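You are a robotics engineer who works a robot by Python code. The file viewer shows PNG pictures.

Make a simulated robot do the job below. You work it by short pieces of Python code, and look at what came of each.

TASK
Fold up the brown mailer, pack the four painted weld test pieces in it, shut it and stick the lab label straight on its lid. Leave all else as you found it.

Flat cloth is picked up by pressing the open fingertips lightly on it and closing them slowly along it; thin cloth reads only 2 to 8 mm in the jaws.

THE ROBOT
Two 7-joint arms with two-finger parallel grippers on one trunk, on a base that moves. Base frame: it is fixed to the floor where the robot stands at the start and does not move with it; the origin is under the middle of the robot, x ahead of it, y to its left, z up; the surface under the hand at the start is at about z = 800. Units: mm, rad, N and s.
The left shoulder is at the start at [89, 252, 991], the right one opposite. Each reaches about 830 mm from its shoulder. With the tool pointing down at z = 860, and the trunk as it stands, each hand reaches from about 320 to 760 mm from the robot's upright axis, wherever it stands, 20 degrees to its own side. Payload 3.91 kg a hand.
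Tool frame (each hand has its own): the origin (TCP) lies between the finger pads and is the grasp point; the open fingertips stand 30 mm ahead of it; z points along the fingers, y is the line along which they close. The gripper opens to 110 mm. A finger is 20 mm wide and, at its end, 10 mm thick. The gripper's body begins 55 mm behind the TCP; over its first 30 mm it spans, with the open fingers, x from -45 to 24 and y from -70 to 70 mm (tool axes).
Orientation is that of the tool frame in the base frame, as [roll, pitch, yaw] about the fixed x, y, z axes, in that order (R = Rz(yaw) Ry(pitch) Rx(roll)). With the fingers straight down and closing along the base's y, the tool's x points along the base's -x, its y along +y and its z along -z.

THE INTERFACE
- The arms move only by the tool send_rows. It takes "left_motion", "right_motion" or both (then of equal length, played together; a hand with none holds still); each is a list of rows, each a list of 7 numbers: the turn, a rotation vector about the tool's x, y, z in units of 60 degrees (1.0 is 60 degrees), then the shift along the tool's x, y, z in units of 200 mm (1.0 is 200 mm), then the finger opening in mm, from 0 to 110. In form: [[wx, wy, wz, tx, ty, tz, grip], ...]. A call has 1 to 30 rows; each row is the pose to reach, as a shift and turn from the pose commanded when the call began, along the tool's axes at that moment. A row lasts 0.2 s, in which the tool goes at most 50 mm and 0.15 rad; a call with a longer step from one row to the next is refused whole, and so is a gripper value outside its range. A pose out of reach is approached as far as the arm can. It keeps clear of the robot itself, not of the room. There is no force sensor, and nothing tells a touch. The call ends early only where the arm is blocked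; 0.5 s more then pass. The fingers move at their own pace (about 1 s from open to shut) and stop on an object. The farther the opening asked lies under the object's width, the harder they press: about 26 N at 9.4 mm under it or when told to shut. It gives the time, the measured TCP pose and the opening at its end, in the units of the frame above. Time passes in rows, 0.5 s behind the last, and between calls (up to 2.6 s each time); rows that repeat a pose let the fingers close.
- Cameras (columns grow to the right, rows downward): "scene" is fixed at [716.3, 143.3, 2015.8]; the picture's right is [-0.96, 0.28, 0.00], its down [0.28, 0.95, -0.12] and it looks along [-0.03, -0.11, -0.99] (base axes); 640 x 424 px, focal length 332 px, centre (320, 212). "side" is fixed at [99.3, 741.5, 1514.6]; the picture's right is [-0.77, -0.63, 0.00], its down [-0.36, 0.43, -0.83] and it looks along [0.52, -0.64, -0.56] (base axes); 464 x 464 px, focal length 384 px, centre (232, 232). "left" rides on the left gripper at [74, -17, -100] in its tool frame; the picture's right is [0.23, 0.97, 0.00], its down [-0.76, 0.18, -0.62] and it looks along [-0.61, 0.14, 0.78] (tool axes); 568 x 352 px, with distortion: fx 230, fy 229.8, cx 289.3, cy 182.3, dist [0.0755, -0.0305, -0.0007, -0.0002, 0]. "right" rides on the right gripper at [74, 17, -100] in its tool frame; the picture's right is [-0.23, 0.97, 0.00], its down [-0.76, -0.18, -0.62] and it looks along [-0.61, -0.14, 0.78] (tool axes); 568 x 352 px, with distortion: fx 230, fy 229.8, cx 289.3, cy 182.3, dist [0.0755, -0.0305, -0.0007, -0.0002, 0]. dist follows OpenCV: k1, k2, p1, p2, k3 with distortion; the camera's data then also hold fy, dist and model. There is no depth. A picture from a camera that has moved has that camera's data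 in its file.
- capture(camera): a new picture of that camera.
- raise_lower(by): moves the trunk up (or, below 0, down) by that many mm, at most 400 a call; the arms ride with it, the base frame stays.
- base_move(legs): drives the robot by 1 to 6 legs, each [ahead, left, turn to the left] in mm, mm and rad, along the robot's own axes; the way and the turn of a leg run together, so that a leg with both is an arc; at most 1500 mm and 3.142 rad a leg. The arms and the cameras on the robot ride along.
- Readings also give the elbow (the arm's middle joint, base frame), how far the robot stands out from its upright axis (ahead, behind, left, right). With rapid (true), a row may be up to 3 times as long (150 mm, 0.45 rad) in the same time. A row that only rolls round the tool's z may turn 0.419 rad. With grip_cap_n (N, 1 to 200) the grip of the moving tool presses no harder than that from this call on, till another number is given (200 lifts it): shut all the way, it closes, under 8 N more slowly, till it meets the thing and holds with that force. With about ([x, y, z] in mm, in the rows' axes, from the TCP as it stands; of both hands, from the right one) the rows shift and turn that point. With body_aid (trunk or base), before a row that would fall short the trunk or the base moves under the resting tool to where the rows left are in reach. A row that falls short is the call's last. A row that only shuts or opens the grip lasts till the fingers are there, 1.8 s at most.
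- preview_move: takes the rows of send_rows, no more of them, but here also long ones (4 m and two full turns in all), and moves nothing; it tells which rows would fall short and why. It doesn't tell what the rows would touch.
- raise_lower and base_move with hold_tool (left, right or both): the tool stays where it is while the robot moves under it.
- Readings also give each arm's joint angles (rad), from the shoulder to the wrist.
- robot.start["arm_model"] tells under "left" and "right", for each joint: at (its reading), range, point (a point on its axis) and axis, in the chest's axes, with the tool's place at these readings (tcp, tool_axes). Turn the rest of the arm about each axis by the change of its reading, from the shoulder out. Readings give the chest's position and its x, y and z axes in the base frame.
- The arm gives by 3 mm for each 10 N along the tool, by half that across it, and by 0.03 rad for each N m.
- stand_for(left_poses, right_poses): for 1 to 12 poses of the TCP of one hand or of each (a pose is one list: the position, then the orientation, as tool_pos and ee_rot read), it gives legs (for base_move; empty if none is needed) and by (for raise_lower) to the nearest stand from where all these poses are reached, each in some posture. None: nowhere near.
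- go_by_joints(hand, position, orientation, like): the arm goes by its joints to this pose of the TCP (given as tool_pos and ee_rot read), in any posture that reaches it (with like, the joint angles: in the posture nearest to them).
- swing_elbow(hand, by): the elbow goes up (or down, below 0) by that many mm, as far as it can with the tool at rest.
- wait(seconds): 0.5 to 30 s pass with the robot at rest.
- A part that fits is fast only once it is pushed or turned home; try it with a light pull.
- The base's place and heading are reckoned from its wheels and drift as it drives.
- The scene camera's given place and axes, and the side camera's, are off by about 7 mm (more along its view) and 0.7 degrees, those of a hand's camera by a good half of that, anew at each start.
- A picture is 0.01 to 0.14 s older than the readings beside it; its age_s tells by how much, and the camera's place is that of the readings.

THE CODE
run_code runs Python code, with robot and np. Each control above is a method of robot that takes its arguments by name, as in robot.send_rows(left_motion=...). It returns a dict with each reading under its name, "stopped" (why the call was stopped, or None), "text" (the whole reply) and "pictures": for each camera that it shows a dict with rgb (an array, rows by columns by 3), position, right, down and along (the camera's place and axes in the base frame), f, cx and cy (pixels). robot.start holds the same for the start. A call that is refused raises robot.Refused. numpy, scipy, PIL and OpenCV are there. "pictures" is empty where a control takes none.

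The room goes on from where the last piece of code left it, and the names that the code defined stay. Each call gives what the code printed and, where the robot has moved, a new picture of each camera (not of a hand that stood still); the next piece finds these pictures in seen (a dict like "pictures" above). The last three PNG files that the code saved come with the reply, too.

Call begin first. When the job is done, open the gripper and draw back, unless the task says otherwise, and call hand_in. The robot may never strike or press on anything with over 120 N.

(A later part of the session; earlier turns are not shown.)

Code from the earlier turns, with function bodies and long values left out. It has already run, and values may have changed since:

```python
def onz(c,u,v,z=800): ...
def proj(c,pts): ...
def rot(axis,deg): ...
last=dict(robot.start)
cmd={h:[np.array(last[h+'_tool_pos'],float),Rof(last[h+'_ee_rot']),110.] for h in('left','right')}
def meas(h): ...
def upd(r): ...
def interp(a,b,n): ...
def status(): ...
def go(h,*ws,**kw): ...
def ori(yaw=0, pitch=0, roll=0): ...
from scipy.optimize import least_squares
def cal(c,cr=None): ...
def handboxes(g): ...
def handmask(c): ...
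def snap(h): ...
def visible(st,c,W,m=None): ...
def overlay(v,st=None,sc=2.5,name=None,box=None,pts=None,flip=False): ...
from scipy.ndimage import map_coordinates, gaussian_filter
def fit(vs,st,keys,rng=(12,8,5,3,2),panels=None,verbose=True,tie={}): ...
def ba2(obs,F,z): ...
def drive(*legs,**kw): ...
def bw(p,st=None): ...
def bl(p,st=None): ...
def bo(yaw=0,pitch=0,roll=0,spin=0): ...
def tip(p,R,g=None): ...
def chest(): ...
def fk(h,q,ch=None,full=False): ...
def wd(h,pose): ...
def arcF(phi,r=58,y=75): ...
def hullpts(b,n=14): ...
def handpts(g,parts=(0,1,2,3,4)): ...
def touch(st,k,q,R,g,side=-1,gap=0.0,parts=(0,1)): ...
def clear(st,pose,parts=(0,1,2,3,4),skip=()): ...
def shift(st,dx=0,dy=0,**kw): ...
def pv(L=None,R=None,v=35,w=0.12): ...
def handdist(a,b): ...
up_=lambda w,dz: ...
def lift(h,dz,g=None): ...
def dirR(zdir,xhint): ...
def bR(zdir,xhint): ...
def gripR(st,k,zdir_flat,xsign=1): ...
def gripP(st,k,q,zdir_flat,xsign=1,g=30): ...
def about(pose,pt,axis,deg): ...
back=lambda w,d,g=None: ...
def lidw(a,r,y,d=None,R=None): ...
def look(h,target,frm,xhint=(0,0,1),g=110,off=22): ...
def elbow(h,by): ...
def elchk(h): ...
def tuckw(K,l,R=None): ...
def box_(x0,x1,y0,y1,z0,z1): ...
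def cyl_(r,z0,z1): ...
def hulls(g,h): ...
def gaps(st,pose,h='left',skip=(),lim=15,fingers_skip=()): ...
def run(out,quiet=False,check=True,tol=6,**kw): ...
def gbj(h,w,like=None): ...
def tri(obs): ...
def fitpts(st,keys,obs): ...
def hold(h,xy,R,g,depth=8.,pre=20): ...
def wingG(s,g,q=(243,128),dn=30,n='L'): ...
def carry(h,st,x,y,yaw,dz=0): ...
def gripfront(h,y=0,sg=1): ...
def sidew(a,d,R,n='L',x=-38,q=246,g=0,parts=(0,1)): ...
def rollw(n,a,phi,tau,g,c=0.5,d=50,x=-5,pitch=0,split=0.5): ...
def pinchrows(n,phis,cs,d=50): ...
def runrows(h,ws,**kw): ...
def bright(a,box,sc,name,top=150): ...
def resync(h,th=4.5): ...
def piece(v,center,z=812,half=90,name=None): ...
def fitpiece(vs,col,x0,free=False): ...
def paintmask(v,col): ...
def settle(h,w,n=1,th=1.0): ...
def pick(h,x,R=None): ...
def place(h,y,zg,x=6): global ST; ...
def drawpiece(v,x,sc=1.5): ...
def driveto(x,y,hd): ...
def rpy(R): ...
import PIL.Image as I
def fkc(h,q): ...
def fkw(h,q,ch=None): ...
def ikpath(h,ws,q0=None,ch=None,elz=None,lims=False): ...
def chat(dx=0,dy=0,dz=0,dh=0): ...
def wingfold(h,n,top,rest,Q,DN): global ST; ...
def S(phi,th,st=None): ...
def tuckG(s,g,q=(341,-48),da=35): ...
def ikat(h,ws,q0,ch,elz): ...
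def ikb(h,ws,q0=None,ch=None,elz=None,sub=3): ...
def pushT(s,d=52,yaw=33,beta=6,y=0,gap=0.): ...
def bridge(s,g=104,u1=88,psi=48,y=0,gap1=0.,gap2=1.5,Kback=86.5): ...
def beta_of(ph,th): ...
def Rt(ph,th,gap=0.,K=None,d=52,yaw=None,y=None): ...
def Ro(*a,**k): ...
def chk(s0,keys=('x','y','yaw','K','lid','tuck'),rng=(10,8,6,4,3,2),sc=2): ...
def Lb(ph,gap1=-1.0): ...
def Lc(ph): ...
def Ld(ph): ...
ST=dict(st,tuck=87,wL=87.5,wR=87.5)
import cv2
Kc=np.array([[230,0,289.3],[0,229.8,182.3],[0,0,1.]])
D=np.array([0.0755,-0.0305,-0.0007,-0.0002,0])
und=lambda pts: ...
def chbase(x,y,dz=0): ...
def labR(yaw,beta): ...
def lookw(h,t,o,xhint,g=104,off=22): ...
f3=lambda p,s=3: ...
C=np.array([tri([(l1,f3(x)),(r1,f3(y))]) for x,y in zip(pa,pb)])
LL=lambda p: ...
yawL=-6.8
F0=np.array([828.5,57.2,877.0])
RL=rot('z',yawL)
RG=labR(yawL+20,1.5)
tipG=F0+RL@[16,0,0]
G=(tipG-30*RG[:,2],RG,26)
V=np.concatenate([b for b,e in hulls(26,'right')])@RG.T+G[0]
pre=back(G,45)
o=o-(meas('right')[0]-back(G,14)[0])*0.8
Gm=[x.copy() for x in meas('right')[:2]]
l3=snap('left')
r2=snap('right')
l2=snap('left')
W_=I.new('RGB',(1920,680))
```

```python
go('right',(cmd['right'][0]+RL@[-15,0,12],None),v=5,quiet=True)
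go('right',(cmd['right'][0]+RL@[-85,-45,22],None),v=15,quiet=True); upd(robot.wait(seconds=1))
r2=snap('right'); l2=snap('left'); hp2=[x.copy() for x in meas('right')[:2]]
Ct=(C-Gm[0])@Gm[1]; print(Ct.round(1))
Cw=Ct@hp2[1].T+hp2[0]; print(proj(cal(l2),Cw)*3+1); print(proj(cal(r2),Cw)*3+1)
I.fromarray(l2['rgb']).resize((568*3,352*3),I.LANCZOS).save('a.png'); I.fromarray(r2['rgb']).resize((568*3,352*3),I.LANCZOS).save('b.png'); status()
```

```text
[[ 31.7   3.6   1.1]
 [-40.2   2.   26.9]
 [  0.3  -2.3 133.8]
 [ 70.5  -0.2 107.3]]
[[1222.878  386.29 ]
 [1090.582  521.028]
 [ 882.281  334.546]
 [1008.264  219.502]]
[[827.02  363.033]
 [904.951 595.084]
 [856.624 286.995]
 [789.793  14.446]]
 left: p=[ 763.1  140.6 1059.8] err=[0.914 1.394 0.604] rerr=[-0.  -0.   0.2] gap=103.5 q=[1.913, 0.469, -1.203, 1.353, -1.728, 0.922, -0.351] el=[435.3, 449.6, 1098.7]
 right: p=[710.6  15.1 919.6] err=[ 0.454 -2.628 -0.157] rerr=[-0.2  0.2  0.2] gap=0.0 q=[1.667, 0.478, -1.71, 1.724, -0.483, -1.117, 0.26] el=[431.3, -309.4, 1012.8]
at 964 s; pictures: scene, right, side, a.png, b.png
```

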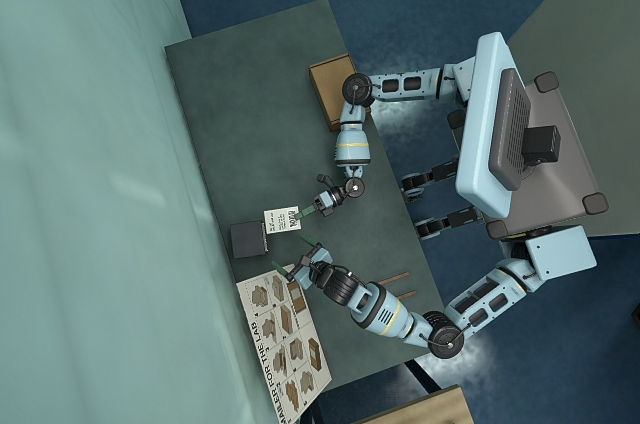

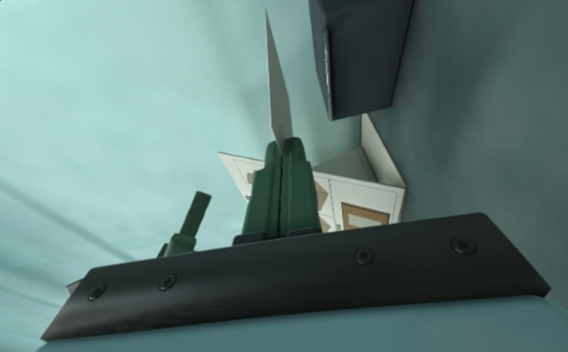

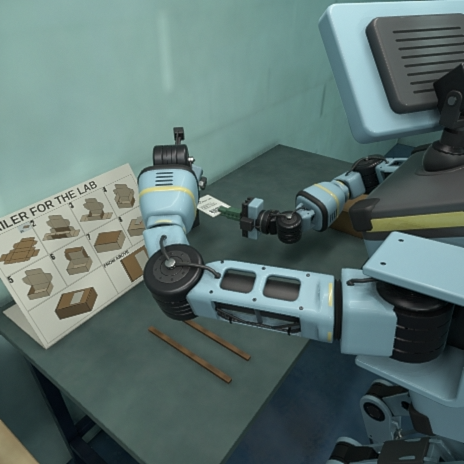

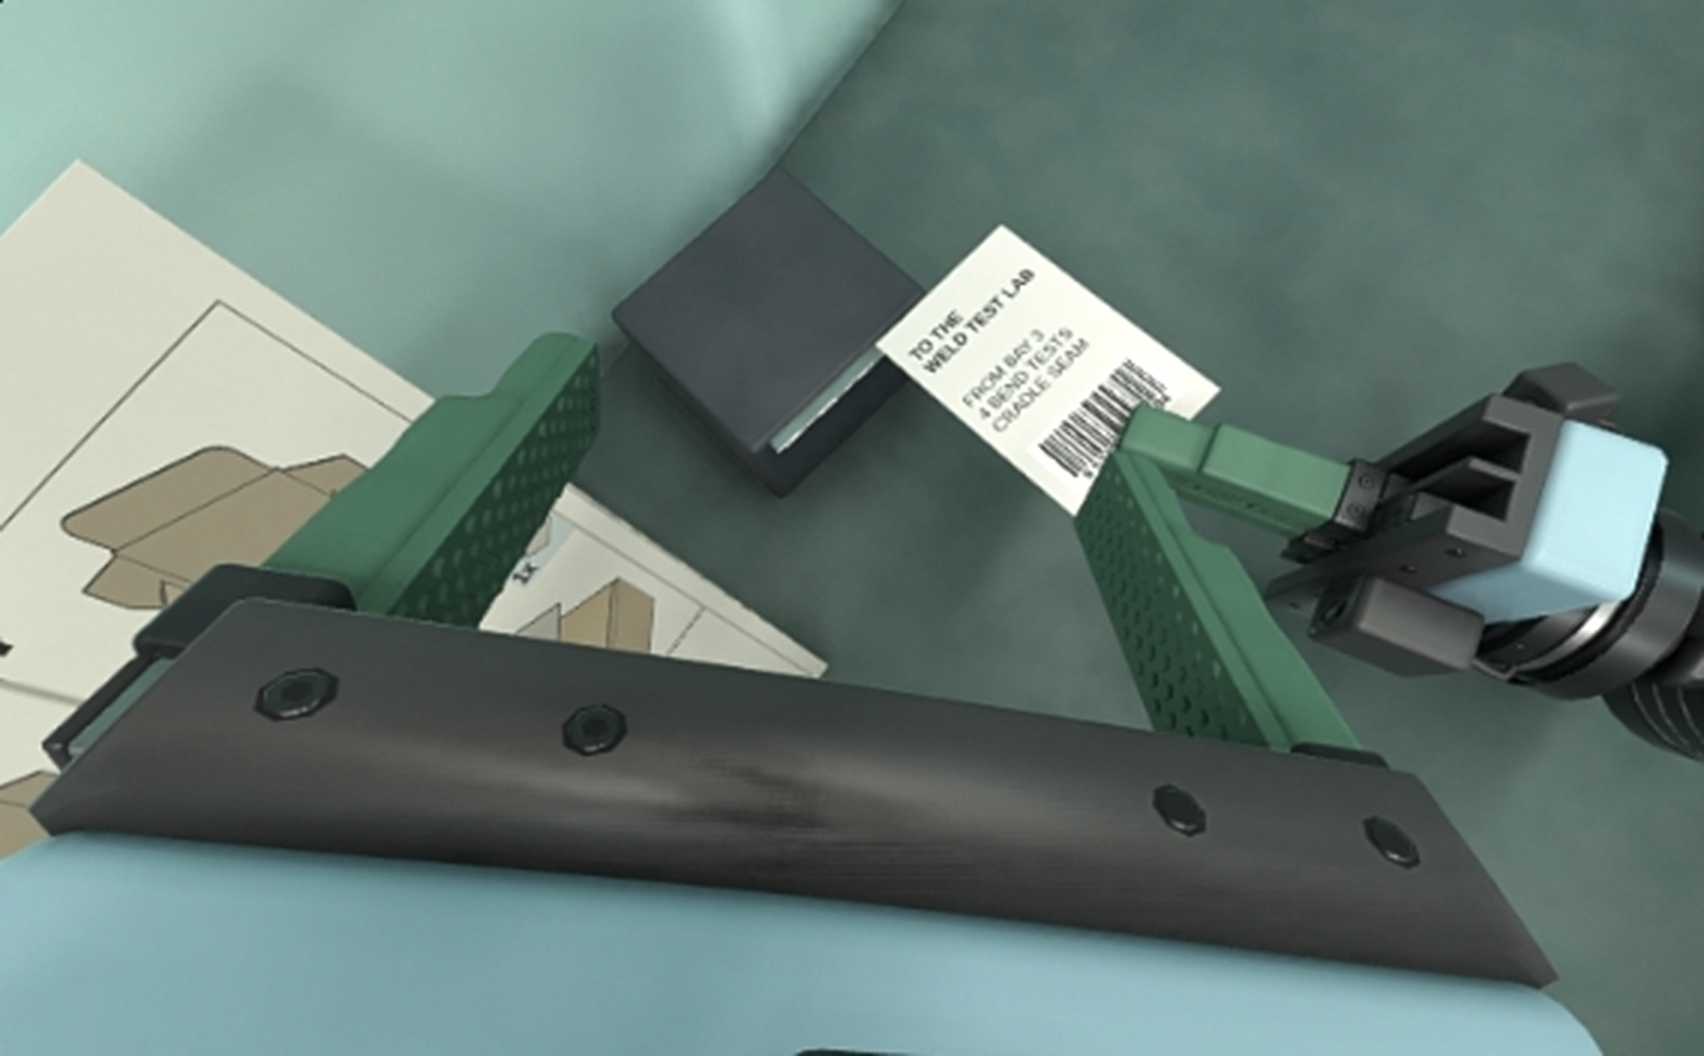

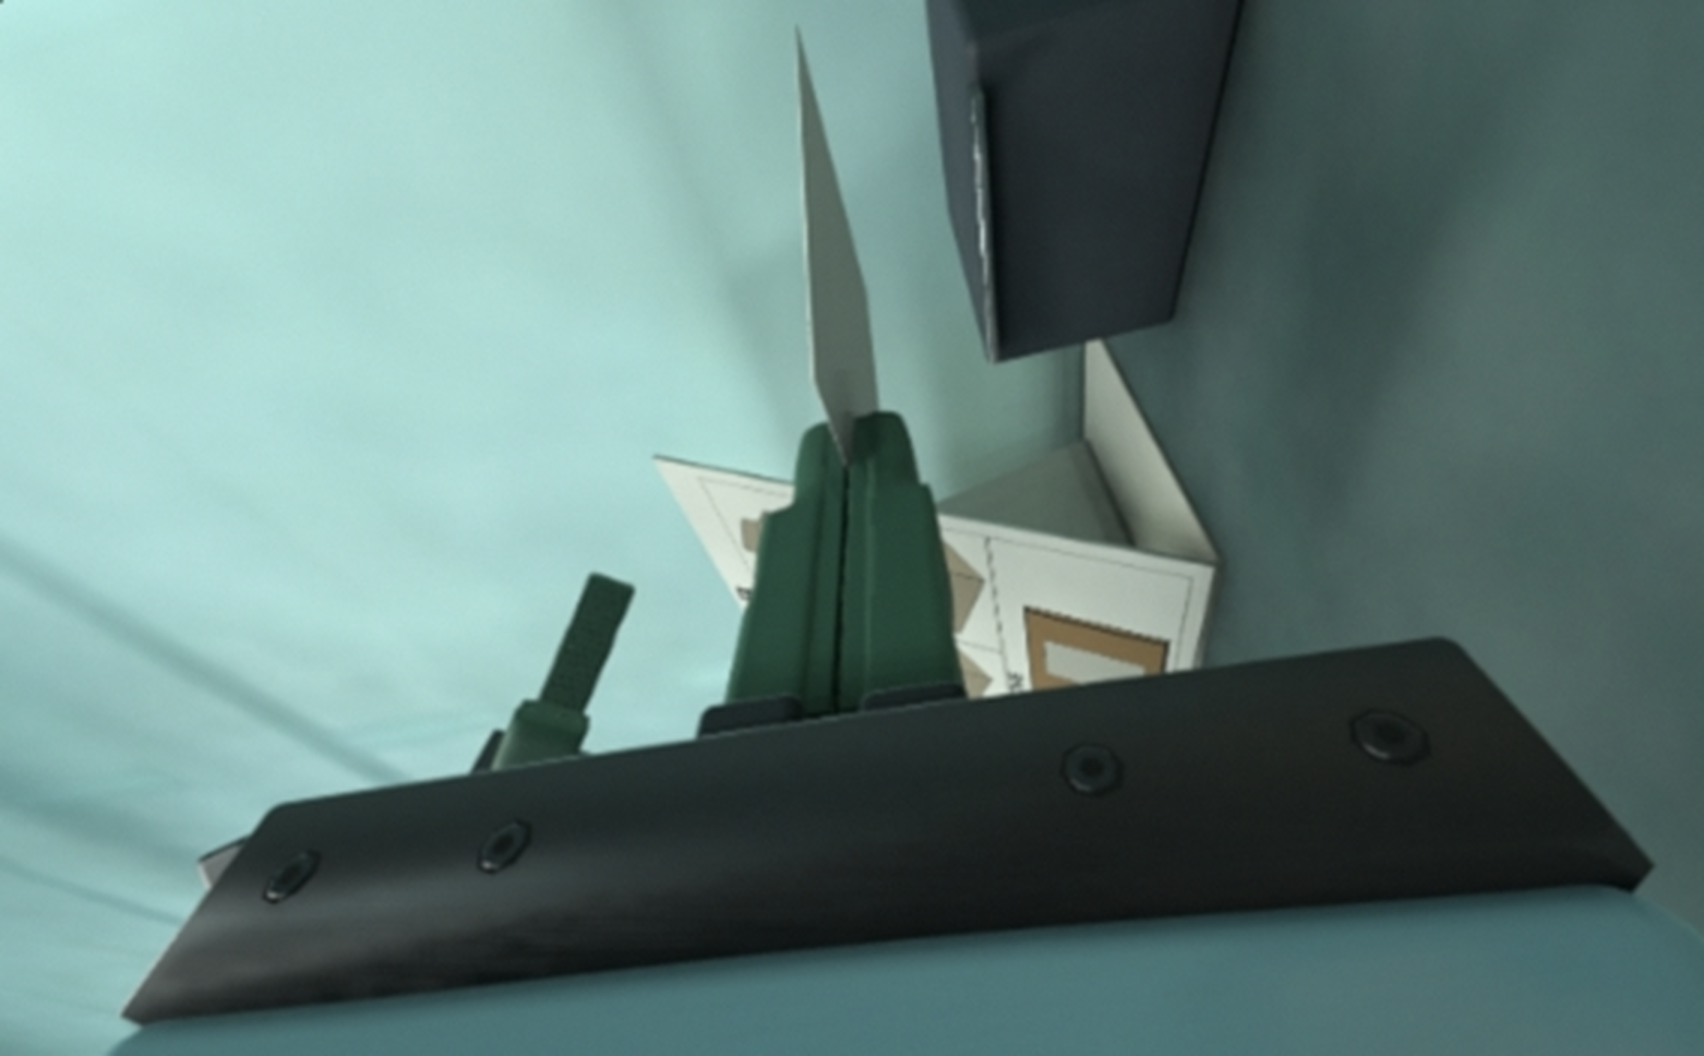

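```python
Ct[:,1]=0
go('left',([650,260,1080],interp(cmd['left'],(cmd['left'][0],ori(40,10,-25),104),2)[0][1]),([540,340,1090],ori(40,10,-25)),v=30,quiet=True)
go('right',([640,-30,990],None),v=20,quiet=True)
driveto(-100,60,0)
driveto(-105,-450,0); resync('right'); resync('left'); status(); print(last['robot x, y, heading'])
```

```text
base [-97.5, 56.7, 0.005] None []
base [-110.6, -434.0, 0.004] None []
 left: p=[ 364.3 -168.3 1090.2] err=[ 0.  -0.5  0.1] rerr=[0. 0. 0.] gap=103.5 q=[2.126, 1.138, -1.208, 2.124, -1.527, 1.501, -1.501] el=[119.9, 108.7, 1148.5]
 right: p=[ 455.1 -542.3  989. ] err=[ 0.  -0.5  0. ] rerr=[ 0.   0.1 -0.1] gap=0.0 q=[1.758, 0.709, -1.686, 2.155, -0.37, -1.272, 0.122] el=[216.2, -880.0, 1042.7]
[-110.6, -434.2, 0.004]
at 978 s; pictures: scene, right, left, side
```

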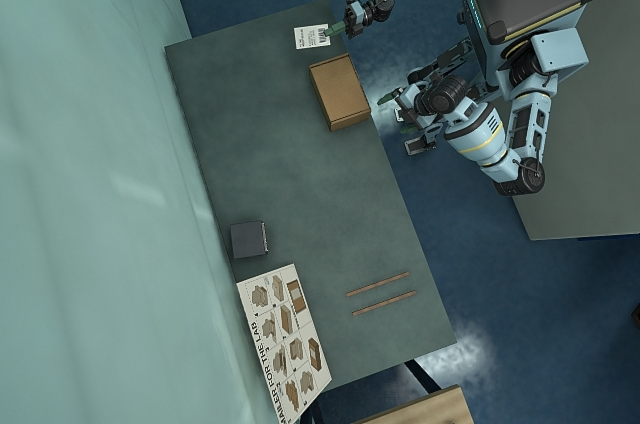

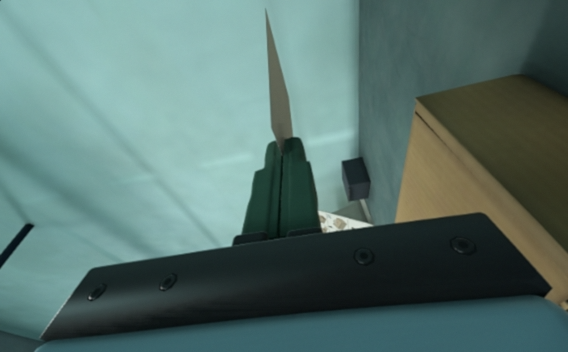

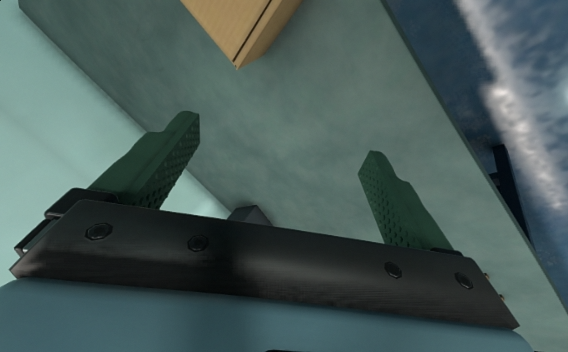

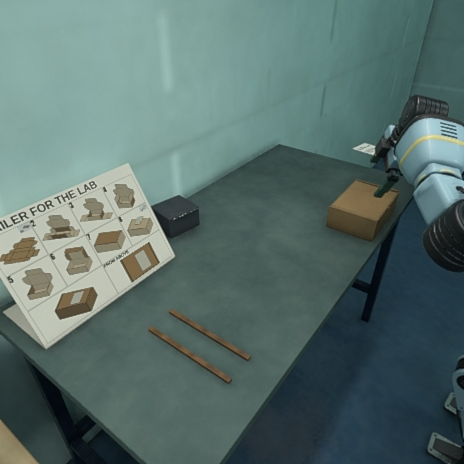

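```python
wl=lookw('left',bw([0,-10,78]),bw([10,95,340]),(0.15,-1,0.6)); print(wl[0],wl[1][:,2],wd('left',wl),handdist(wl,cmd['right']))
go('left',wl,v=25)
a=snap('left'); b=snap('right'); st=fit([a,b],ST,['x','y','yaw'],rng=(20,14,10,6,4,3,2)); st=fit([a,b],st,['x','y','yaw','K','lid'],rng=(4,3,2)); overlay(a,st,3,'a.png')
```

```text
[ 442.298 -317.87  1019.124] [ 0.045 -0.691 -0.722] 479.570210776751 156.4
 left: p=[ 442.3 -317.4 1019.8] err=[0.002 0.47  0.676] rerr=[0.  0.2 0.1] gap=103.5 q=[1.88, 0.747, -1.236, 1.648, -1.218, 1.183, -0.606] el=[217.3, 20.2, 1088.9]
 right: p=[ 455.1 -542.2  989. ] err=[ 0.  -0.4  0. ] rerr=[ 0.   0.1 -0.1] gap=0.0 q=[1.754, 0.707, -1.688, 2.154, -0.374, -1.272, 0.124] el=[216.0, -881.5, 1043.5]
fit n 255 med 0.26 {'x': (np.float64(462.2), np.float64(0.1)), 'y': (np.float64(-393.7), np.float64(0.1)), 'yaw': (np.float64(5.1), np.float64(0.1))}
fit n 255 med 0.21 {'x': (np.float64(462.4), np.float64(0.2)), 'y': (np.float64(-393.6), np.float64(0.1)), 'yaw': (np.float64(5.0), np.float64(0.1)), 'K': (np.float64(91.1), np.float64(0.2)), 'lid': (np.float64(88.3), np.float64(0.2))}
at 980 s; pictures: scene, left, side, a.png
```

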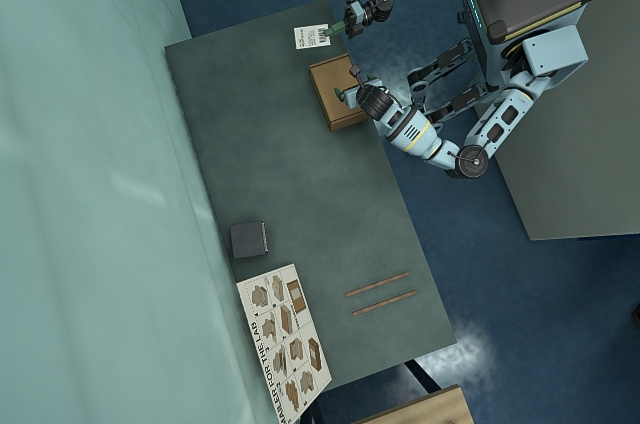

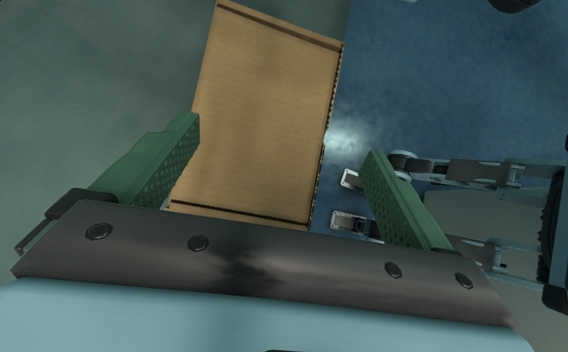

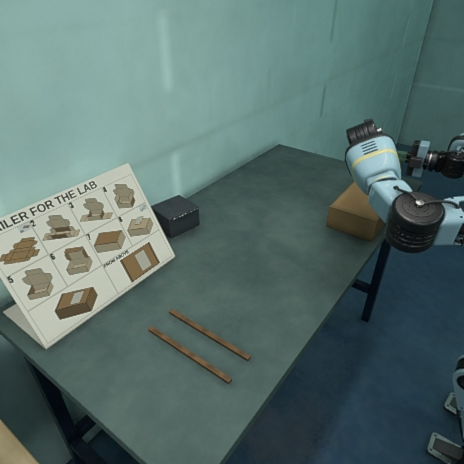

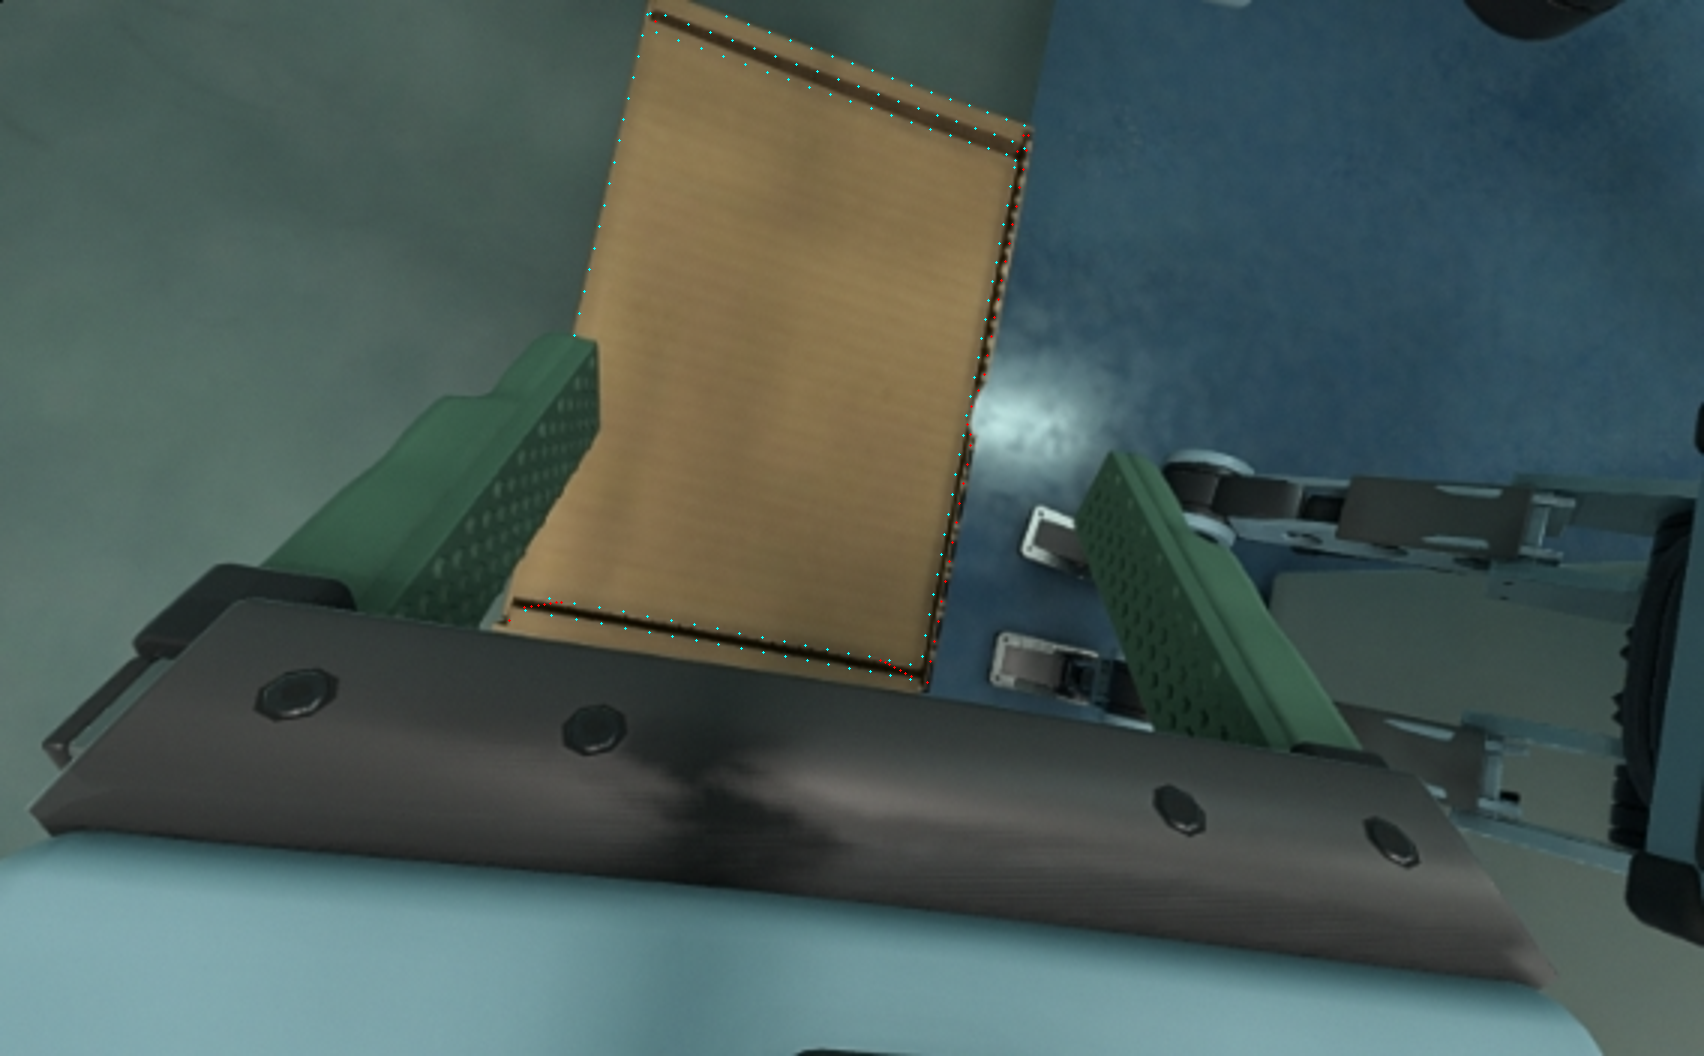

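```python
ST=st
def labframe(Ct):
    ex=(Ct[2]+Ct[3]-Ct[0]-Ct[1])/2; ey=(Ct[1]+Ct[2]-Ct[0]-Ct[3])/2; ex/=np.linalg.norm(ex); ey/=np.linalg.norm(ey)
    ez=np.cross(ex,ey); ez/=np.linalg.norm(ez); ex2=ex+np.cross(ey,ez); ex2/=np.linalg.norm(ex2)
    return np.stack([ex2,np.cross(ez,ex2),ez],1),(Ct[2]+Ct[3])/2
def placeL(h_=0.,tilt=8.3,x=58,y=-20.5,dyaw=0.,g=0):
    Rl,far=labframe(Ct); Rw=rot('z',ST['yaw']+dyaw)@rot('y',tilt); R=Rw@Rl.T
    return (bw([x,y,78.6+h_])-R@far,R,g)
P_=placeL(); print(bl(P_[0]),P_[1][:,2],[bl(c) for c in Ct@P_[1].T+P_[0]]); print(gaps(ST,P_,'right',lim=25),wd('right',P_),handdist(cmd['left'],placeL(25)))
w1=(placeL(70)[0]+[0,-40,0],P_[1],0); print(handdist(cmd['left'],w1))
pv(R=[w1,placeL(25),P_,back(P_,60)])
```

```text
[-66.048 -29.175  96.697] [ 0.894  0.427 -0.135] [array([-54.147, -58.486,  94.96 ]), array([-54.909,  17.857,  95.072]), array([58.259, 17.026, 78.562]), array([ 57.741, -58.026,  78.638])]
{'F': 2.4, 'lid': 1.0, 'tuck': 1.0} 384.3817495427892 70.9
104.4
8 every row is in reach
at 980 s; pictures: scene, side
```

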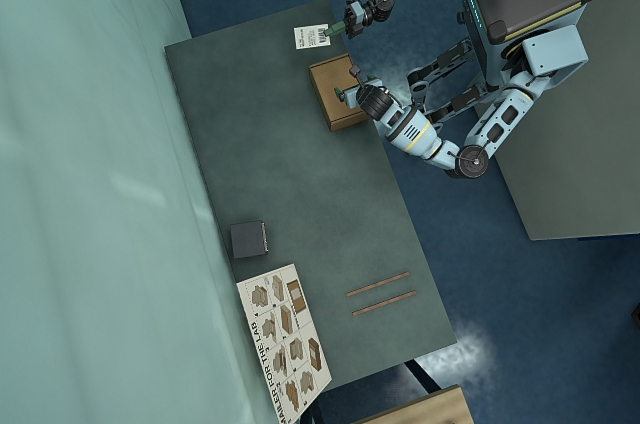

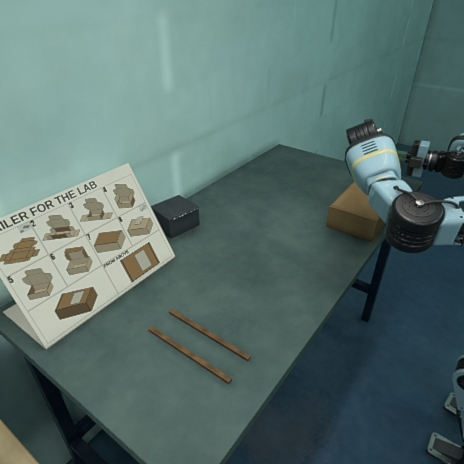

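```python
go('right',w1,placeL(35,tilt=9),v=15,w=0.06,quiet=True); oR=settle('right',placeL(15,tilt=9),n=2); print(oR)
a=snap('left'); b=snap('right'); hp2=[x.copy() for x in meas('right')[:2]]
Cw=Ct@hp2[1].T+hp2[0]; print(proj(cal(a),Cw).round(1)); print(proj(cal(b),Cw).round(1))
I.fromarray(a['rgb'][0:240,150:400]).resize((250*5,240*5),I.LANCZOS).save('a.png'); overlay(b,ST,3,'b.png'); status()
```

```text
[0. 0. 0.]
[[328.4  67.2]
 [315.9 137.1]
 [206.2 113.4]
 [222.   44. ]]
[[271.3 128.4]
 [300.4 201.6]
 [288.8  98. ]
 [265.6   9.8]]
 left: p=[ 442.2 -317.  1019.3] err=[-0.098  0.87   0.176] rerr=[-0.   0.1  0. ] gap=103.5 q=[1.883, 0.749, -1.234, 1.649, -1.218, 1.185, -0.606] el=[218.7, 23.4, 1090.9]
 right: p=[ 399.6 -428.   915.1] err=[0.205 0.466 0.389] rerr=[-0.1  0.2  0.1] gap=0.0 q=[1.641, 0.475, -1.756, 2.089, -0.394, -1.222, 0.134] el=[239.9, -813.8, 999.8]
at 985 s; pictures: scene, right, side, a.png, b.png
```

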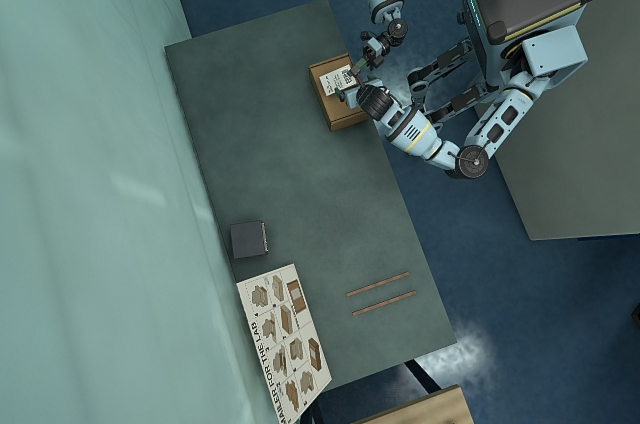

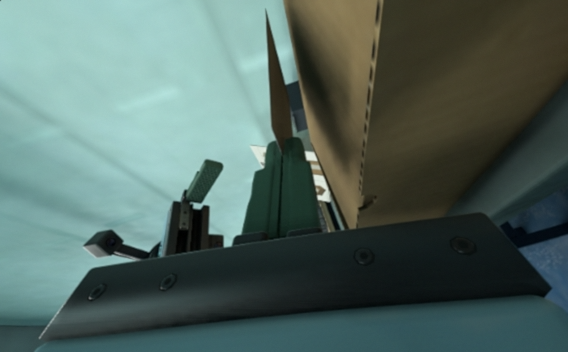

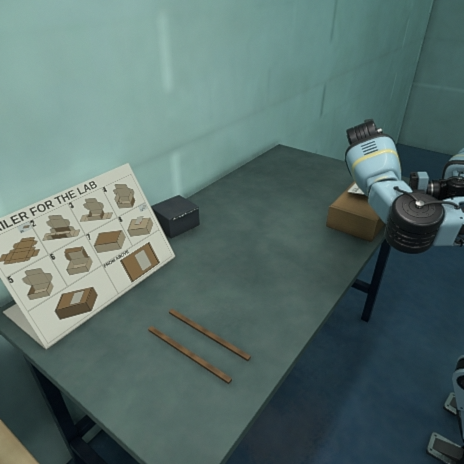

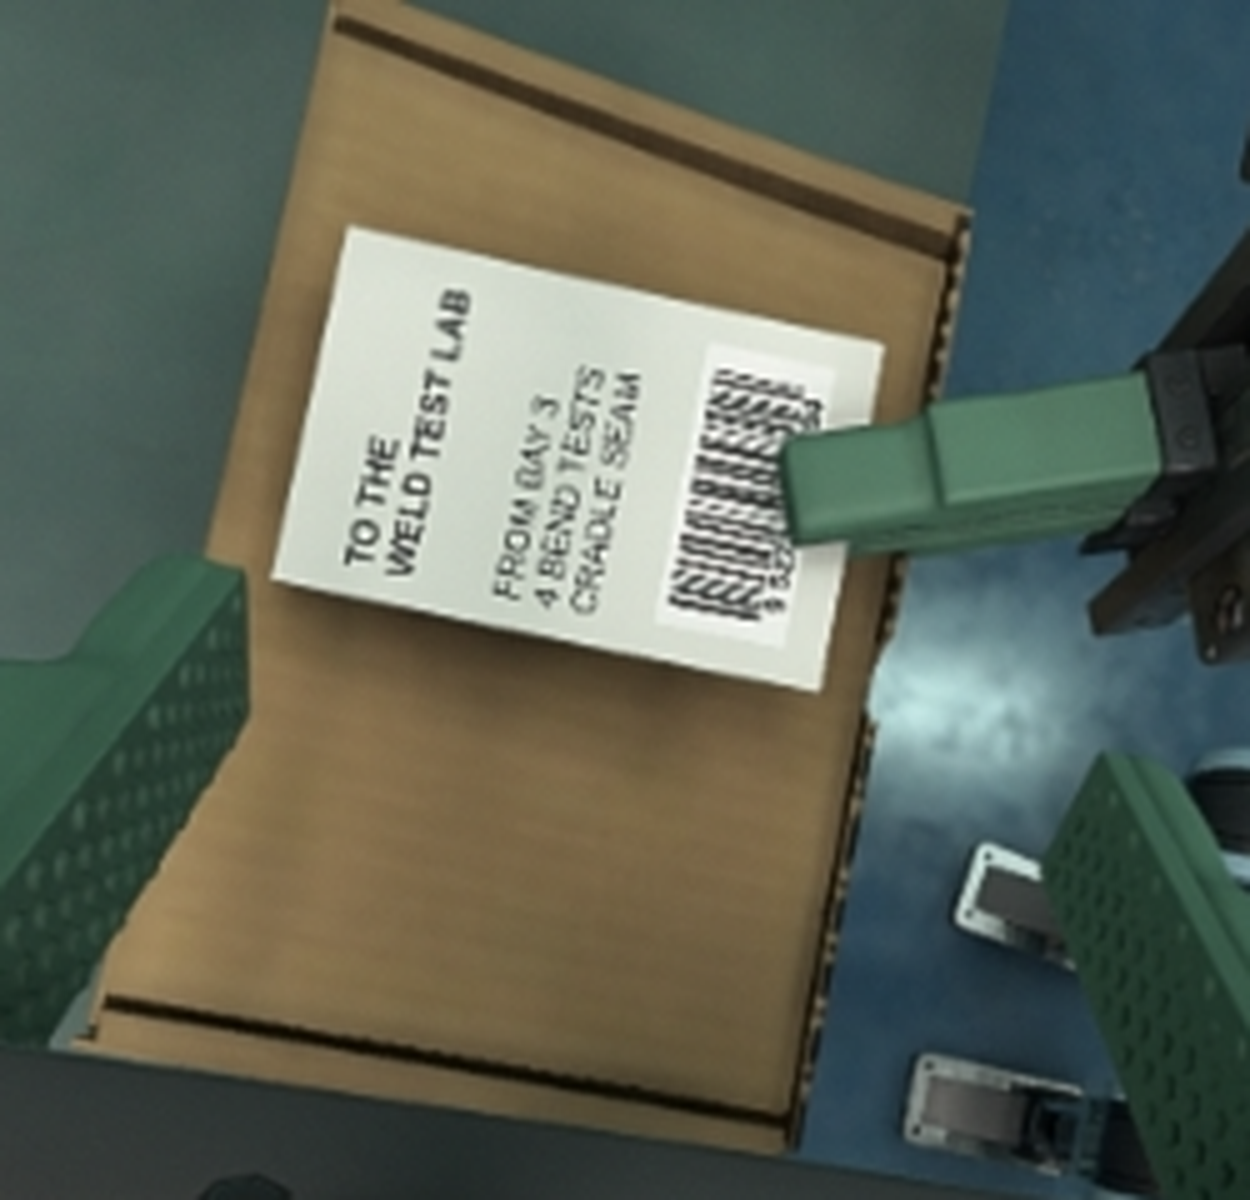

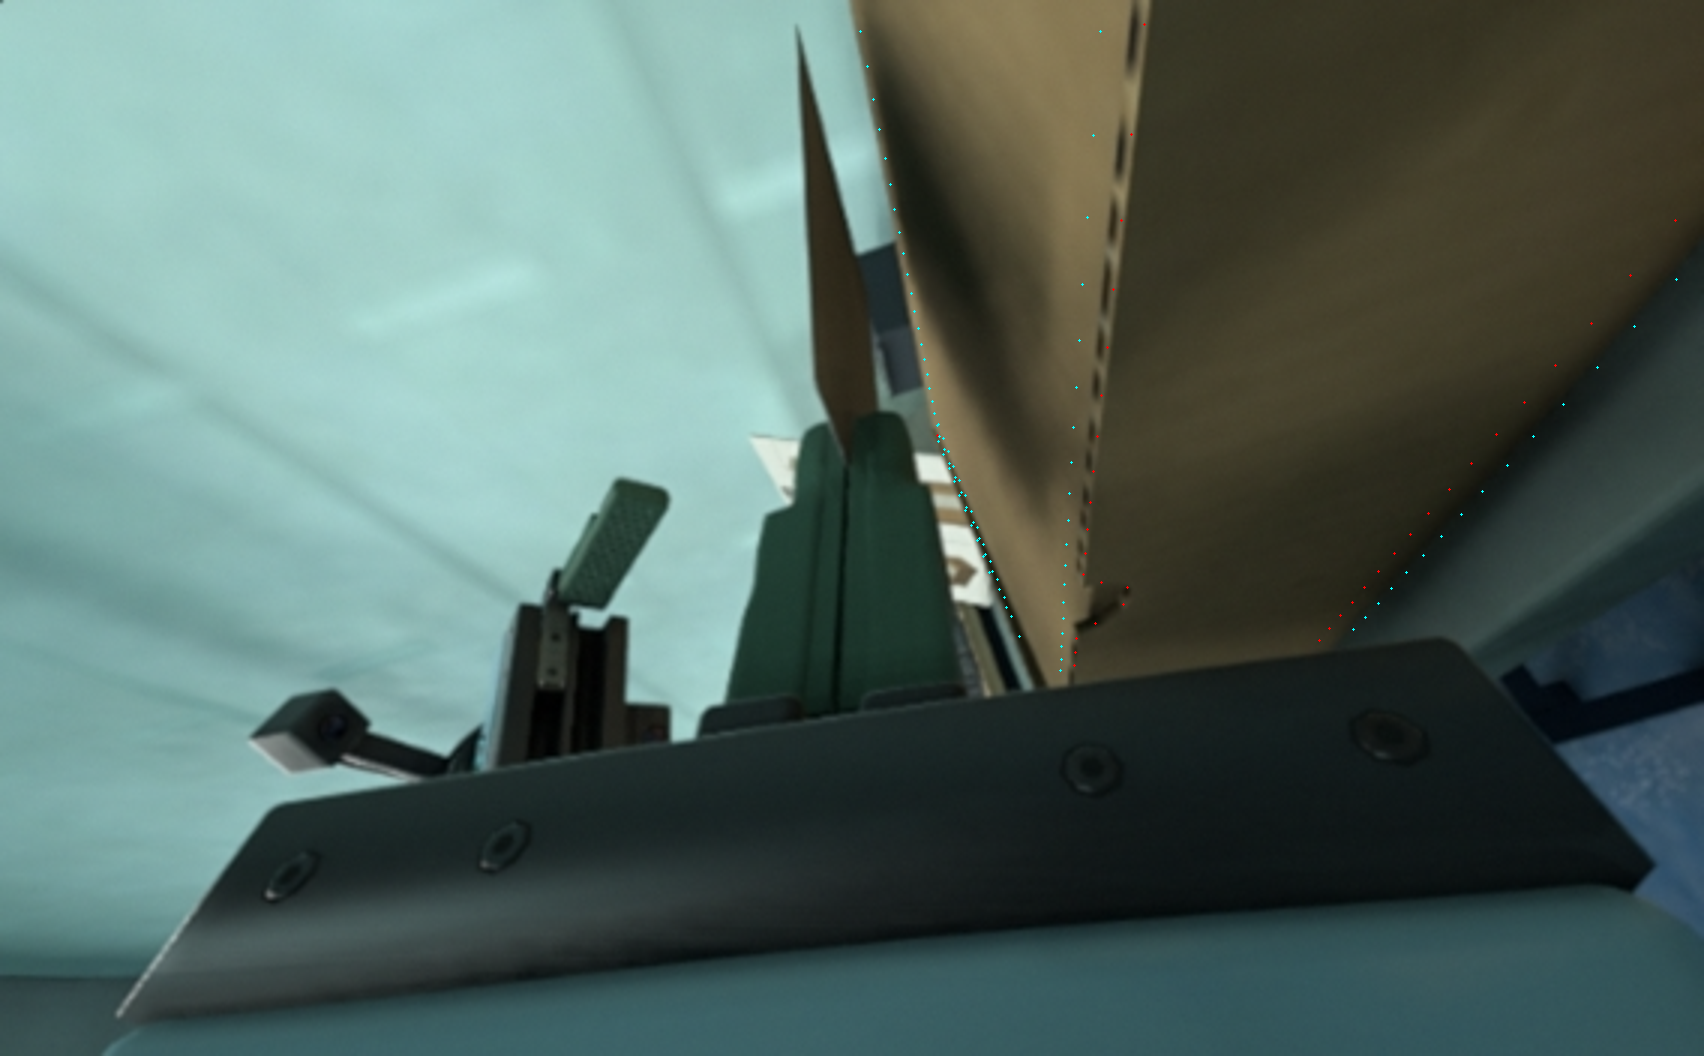

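```python
def onplane(c,uv,p0,n):
    A=onz(c,uv[0],uv[1],0.); o=np.array(c['position'],float); d=A-o
    return o+d*((p0-o)@n)/(d@n)
def labcorners(v,guess):
    im=gaussian_filter(v['rgb'][...,2].astype(float),0.6); c=cal(v); g=np.array(guess,float); out=[]
    for it in range(2):
        L_=[]
        for i in range(4):
            p,q=g[i],g[(i+1)%4]; t=(q-p)/np.linalg.norm(q-p); n=np.array([-t[1],t[0]]); n*=np.sign(n@((p+q)/2-g.mean(0))); P=[]
            for s_ in np.linspace(.06,.94,40):
                ds=np.arange(-3,3.01,.1); Q_=p+(q-p)*s_+ds[:,None]*n; pr=map_coordinates(im,[Q_[:,1],Q_[:,0]],order=1)
                if pr[:8].min()<0.8*pr.max() or pr[0]-pr[-1]<40: continue
                gr=-np.gradient(pr); gr=np.maximum(gr-0.3*gr.max(),0); P.append(p+(q-p)*s_+n*(gr@ds)/gr.sum())
            P=np.array(P); U=cv2.undistortPoints(P[:,None],Kc,D)[:,0]; vx,vy,x0,y0=cv2.fitLine(U.astype('f4'),cv2.DIST_HUBER,0.001,1e-5,1e-5).ravel(); L_.append(np.cross([x0,y0,1],[x0+vx,y0+vy,1]))
        X_=np.array([np.cross(L_[i-1],L_[i]) for i in range(4)],float); X_=X_/X_[:,2:]
        g=cv2.projectPoints(X_,np.zeros(3),np.zeros(3),Kc,D)[0][:,0]
    return g
def report(Cw):
    B_=np.array([bl(p) for p in Cw]); ex=(B_[2]+B_[3]-B_[0]-B_[1])/2; ey=(B_[1]+B_[2]-B_[0]-B_[3])/2
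    print(B_.round(1).tolist(),'centre',B_.mean(0).round(1),'yaw',np.degrees(np.arctan2(ex[1],ex[0])).round(2),np.degrees(np.arctan2(-ey[0],ey[1])).round(2),'size',np.linalg.norm(ex).round(1),np.linalg.norm(ey).round(1))
uv=labcorners(a,[((u+.5)/5-.5+150,(v_+.5)/5-.5) for u,v_ in ((885,346),(820,692),(272,579),(350,227))]); print(uv.round(1))
Cw=np.array([onplane(cal(a),p,hp2[0],hp2[1][:,1]) for p in uv]); report(Cw)
Ct2=(Cw-hp2[0])@hp2[1]; print(Ct2.round(1),Ct.round(1))
```

```text
[[326.5  68.3]
 [313.5 137.9]
 [203.7 115.4]
 [219.   44.5]]
[[-51.9, -56.4, 111.4], [-52.2, 19.7, 111.3], [60.2, 20.3, 93.1], [60.7, -56.1, 93.2]] centre [  4.2 -18.1 102.3] yaw 0.22 0.31 size 114.0 76.2
[[ 30.7   0.    3.3]
 [-40.7   0.   29.6]
 [ -1.4  -0.  136.6]
 [ 70.3   0.  110.3]] [[ 31.7   0.    1.1]
 [-40.2   0.   26.9]
 [  0.3   0.  133.8]
 [ 70.5   0.  107.3]]
at 985 s; pictures: none, as the robot has not moved
```

```python
Ct=Ct2; TL=8.8
print(gaps(ST,placeL(0,TL,x=57.5),'right',lim=25))
oR=settle('right',placeL(5,TL,x=57.5),n=2,th=0.6); print(oR)
def labmeas(tag='a.png',plane=None):
    a=snap('left'); hp=[x.copy() for x in meas('right')[:2]]; g=proj(cal(a),Ct@hp[1].T+hp[0])
    uv=labcorners(a,g); Cw=np.array([onplane(cal(a),p,hp[0],hp[1][:,1]) for p in uv]); report(Cw); return a,uv,Cw
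a,uv,Cw=labmeas()
w=placeL(0.3,TL,x=57.5); go('right',(w[0]+oR,w[1],0),v=2,quiet=True); upd(robot.wait(seconds=0.6)); print(meas('right')[0]-w[0])
a,uv,Cw=labmeas(); b=snap('right')
I.fromarray(a['rgb'][0:240,150:400]).resize((250*4,240*4),I.LANCZOS).save('a.png'); I.fromarray(b['rgb'][0:250,220:400]).resize((180*5,250*5),I.LANCZOS).save('b.png')
```

```text
{'F': 3.8, 'lid': 2.6, 'tuck': 2.5}
[-1.246  0.163  0.789]
[[-55.1, -57.1, 102.2], [-55.7, 18.8, 102.1], [56.5, 19.4, 84.2], [57.0, -56.5, 84.3]] centre [  0.7 -18.8  93.2] yaw 0.3 0.37 size 113.6 76.0
[ 0.179  0.398 -0.043]
[[-55.1, -57.8, 96.3], [-55.5, 18.4, 96.2], [57.1, 18.8, 78.0], [57.5, -57.4, 78.1]] centre [  1.  -19.5  87.1] yaw 0.21 0.32 size 114.0 76.2
at 989 s; pictures: scene, right, side, a.png, b.png
```

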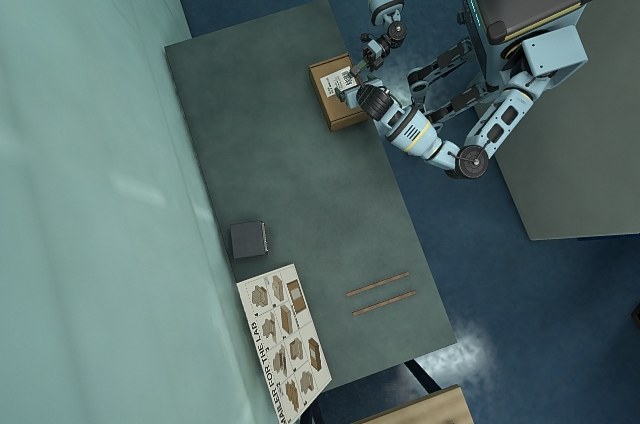

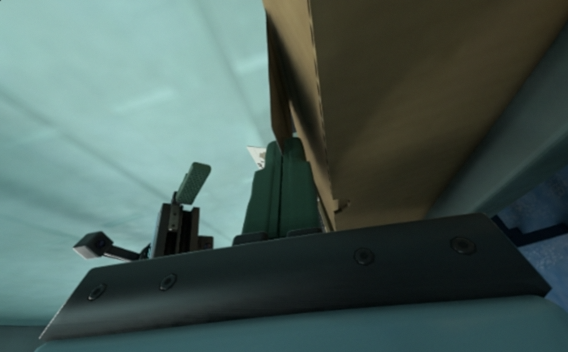

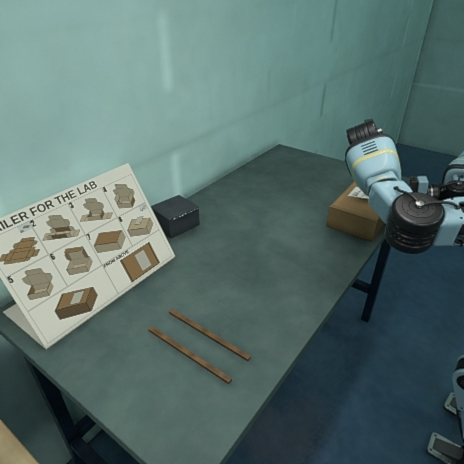

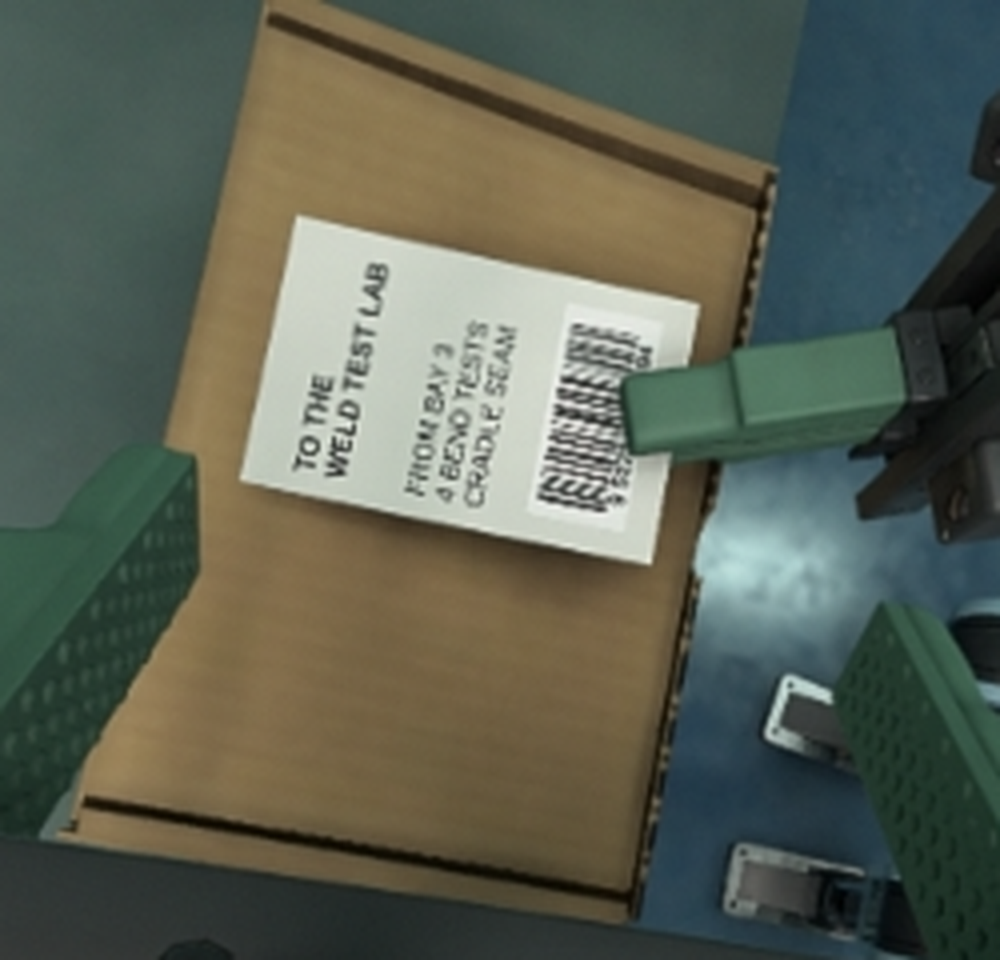

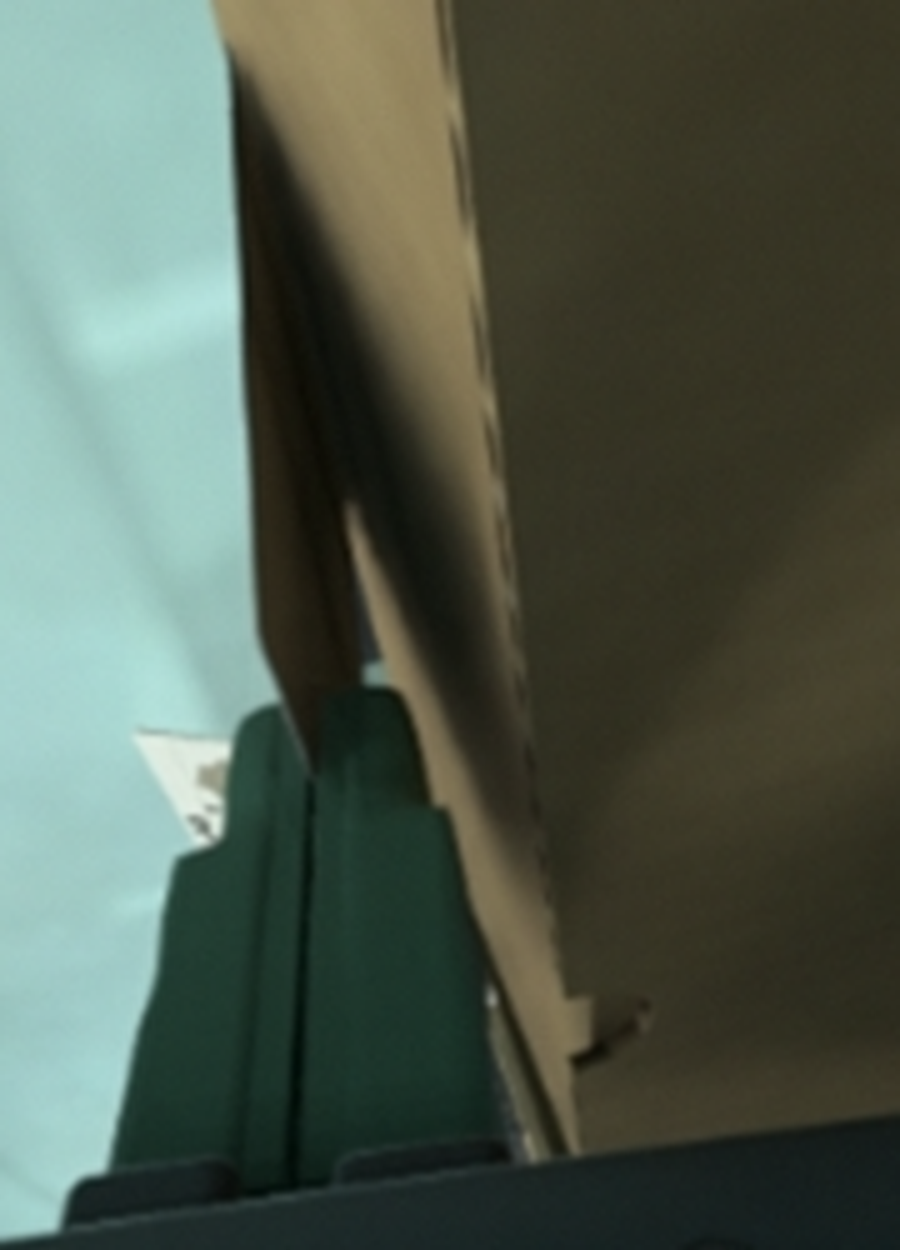

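```python
P0=[x.copy() if hasattr(x,'copy') else x for x in cmd['right']]; ty=P0[1][:,1]; print(ty)
for g in (3.6,7.2,10.8,14.4,18.0):
    go('right',(P0[0]-ty*g/2,P0[1],g),quiet=True)
upd(robot.wait(seconds=0.6)); print(last['right_finger_gap'],meas('right')[0]-(cmd['right'][0]-oR))
def labfree(uv0,name='a.png'):
    a=snap('left'); uv=labcorners(a,uv0); c=cal(a)
    def model(x):
        R=rot('z',ST['yaw']+x[2])@rot('y',x[3]); loc=np.array([[-114,-38.1,0],[-114,38.1,0],[0,38.1,0],[0,-38.1,0.]])
        return loc@R.T+bw([x[0],x[1],78.3])
    s=least_squares(lambda x:(proj(c,model(x))-uv).ravel(),[57,-20,0,5]); print('far edge x,y',s.x[:2].round(1),'yaw',s.x[2].round(2),'tilt',s.x[3].round(1),'res',abs(s.fun).max().round(2))
    I.fromarray(a['rgb'][0:240,150:400]).resize((250*4,240*4),I.LANCZOS).save(name); return uv,s.x
uv,xl=labfree(uv); b=snap('right'); I.fromarray(b['rgb'][0:250,220:400]).resize((180*4,250*4),I.LANCZOS).save('b.png')
```

```text
[-0.152 -0.013 -0.988]
18.1 [-1.393  0.777  1.563]
far edge x,y [ 57.5 -19.6] yaw -0.05 tilt 9.5 res 0.05
at 993 s; pictures: scene, right, side, a.png, b.png
```

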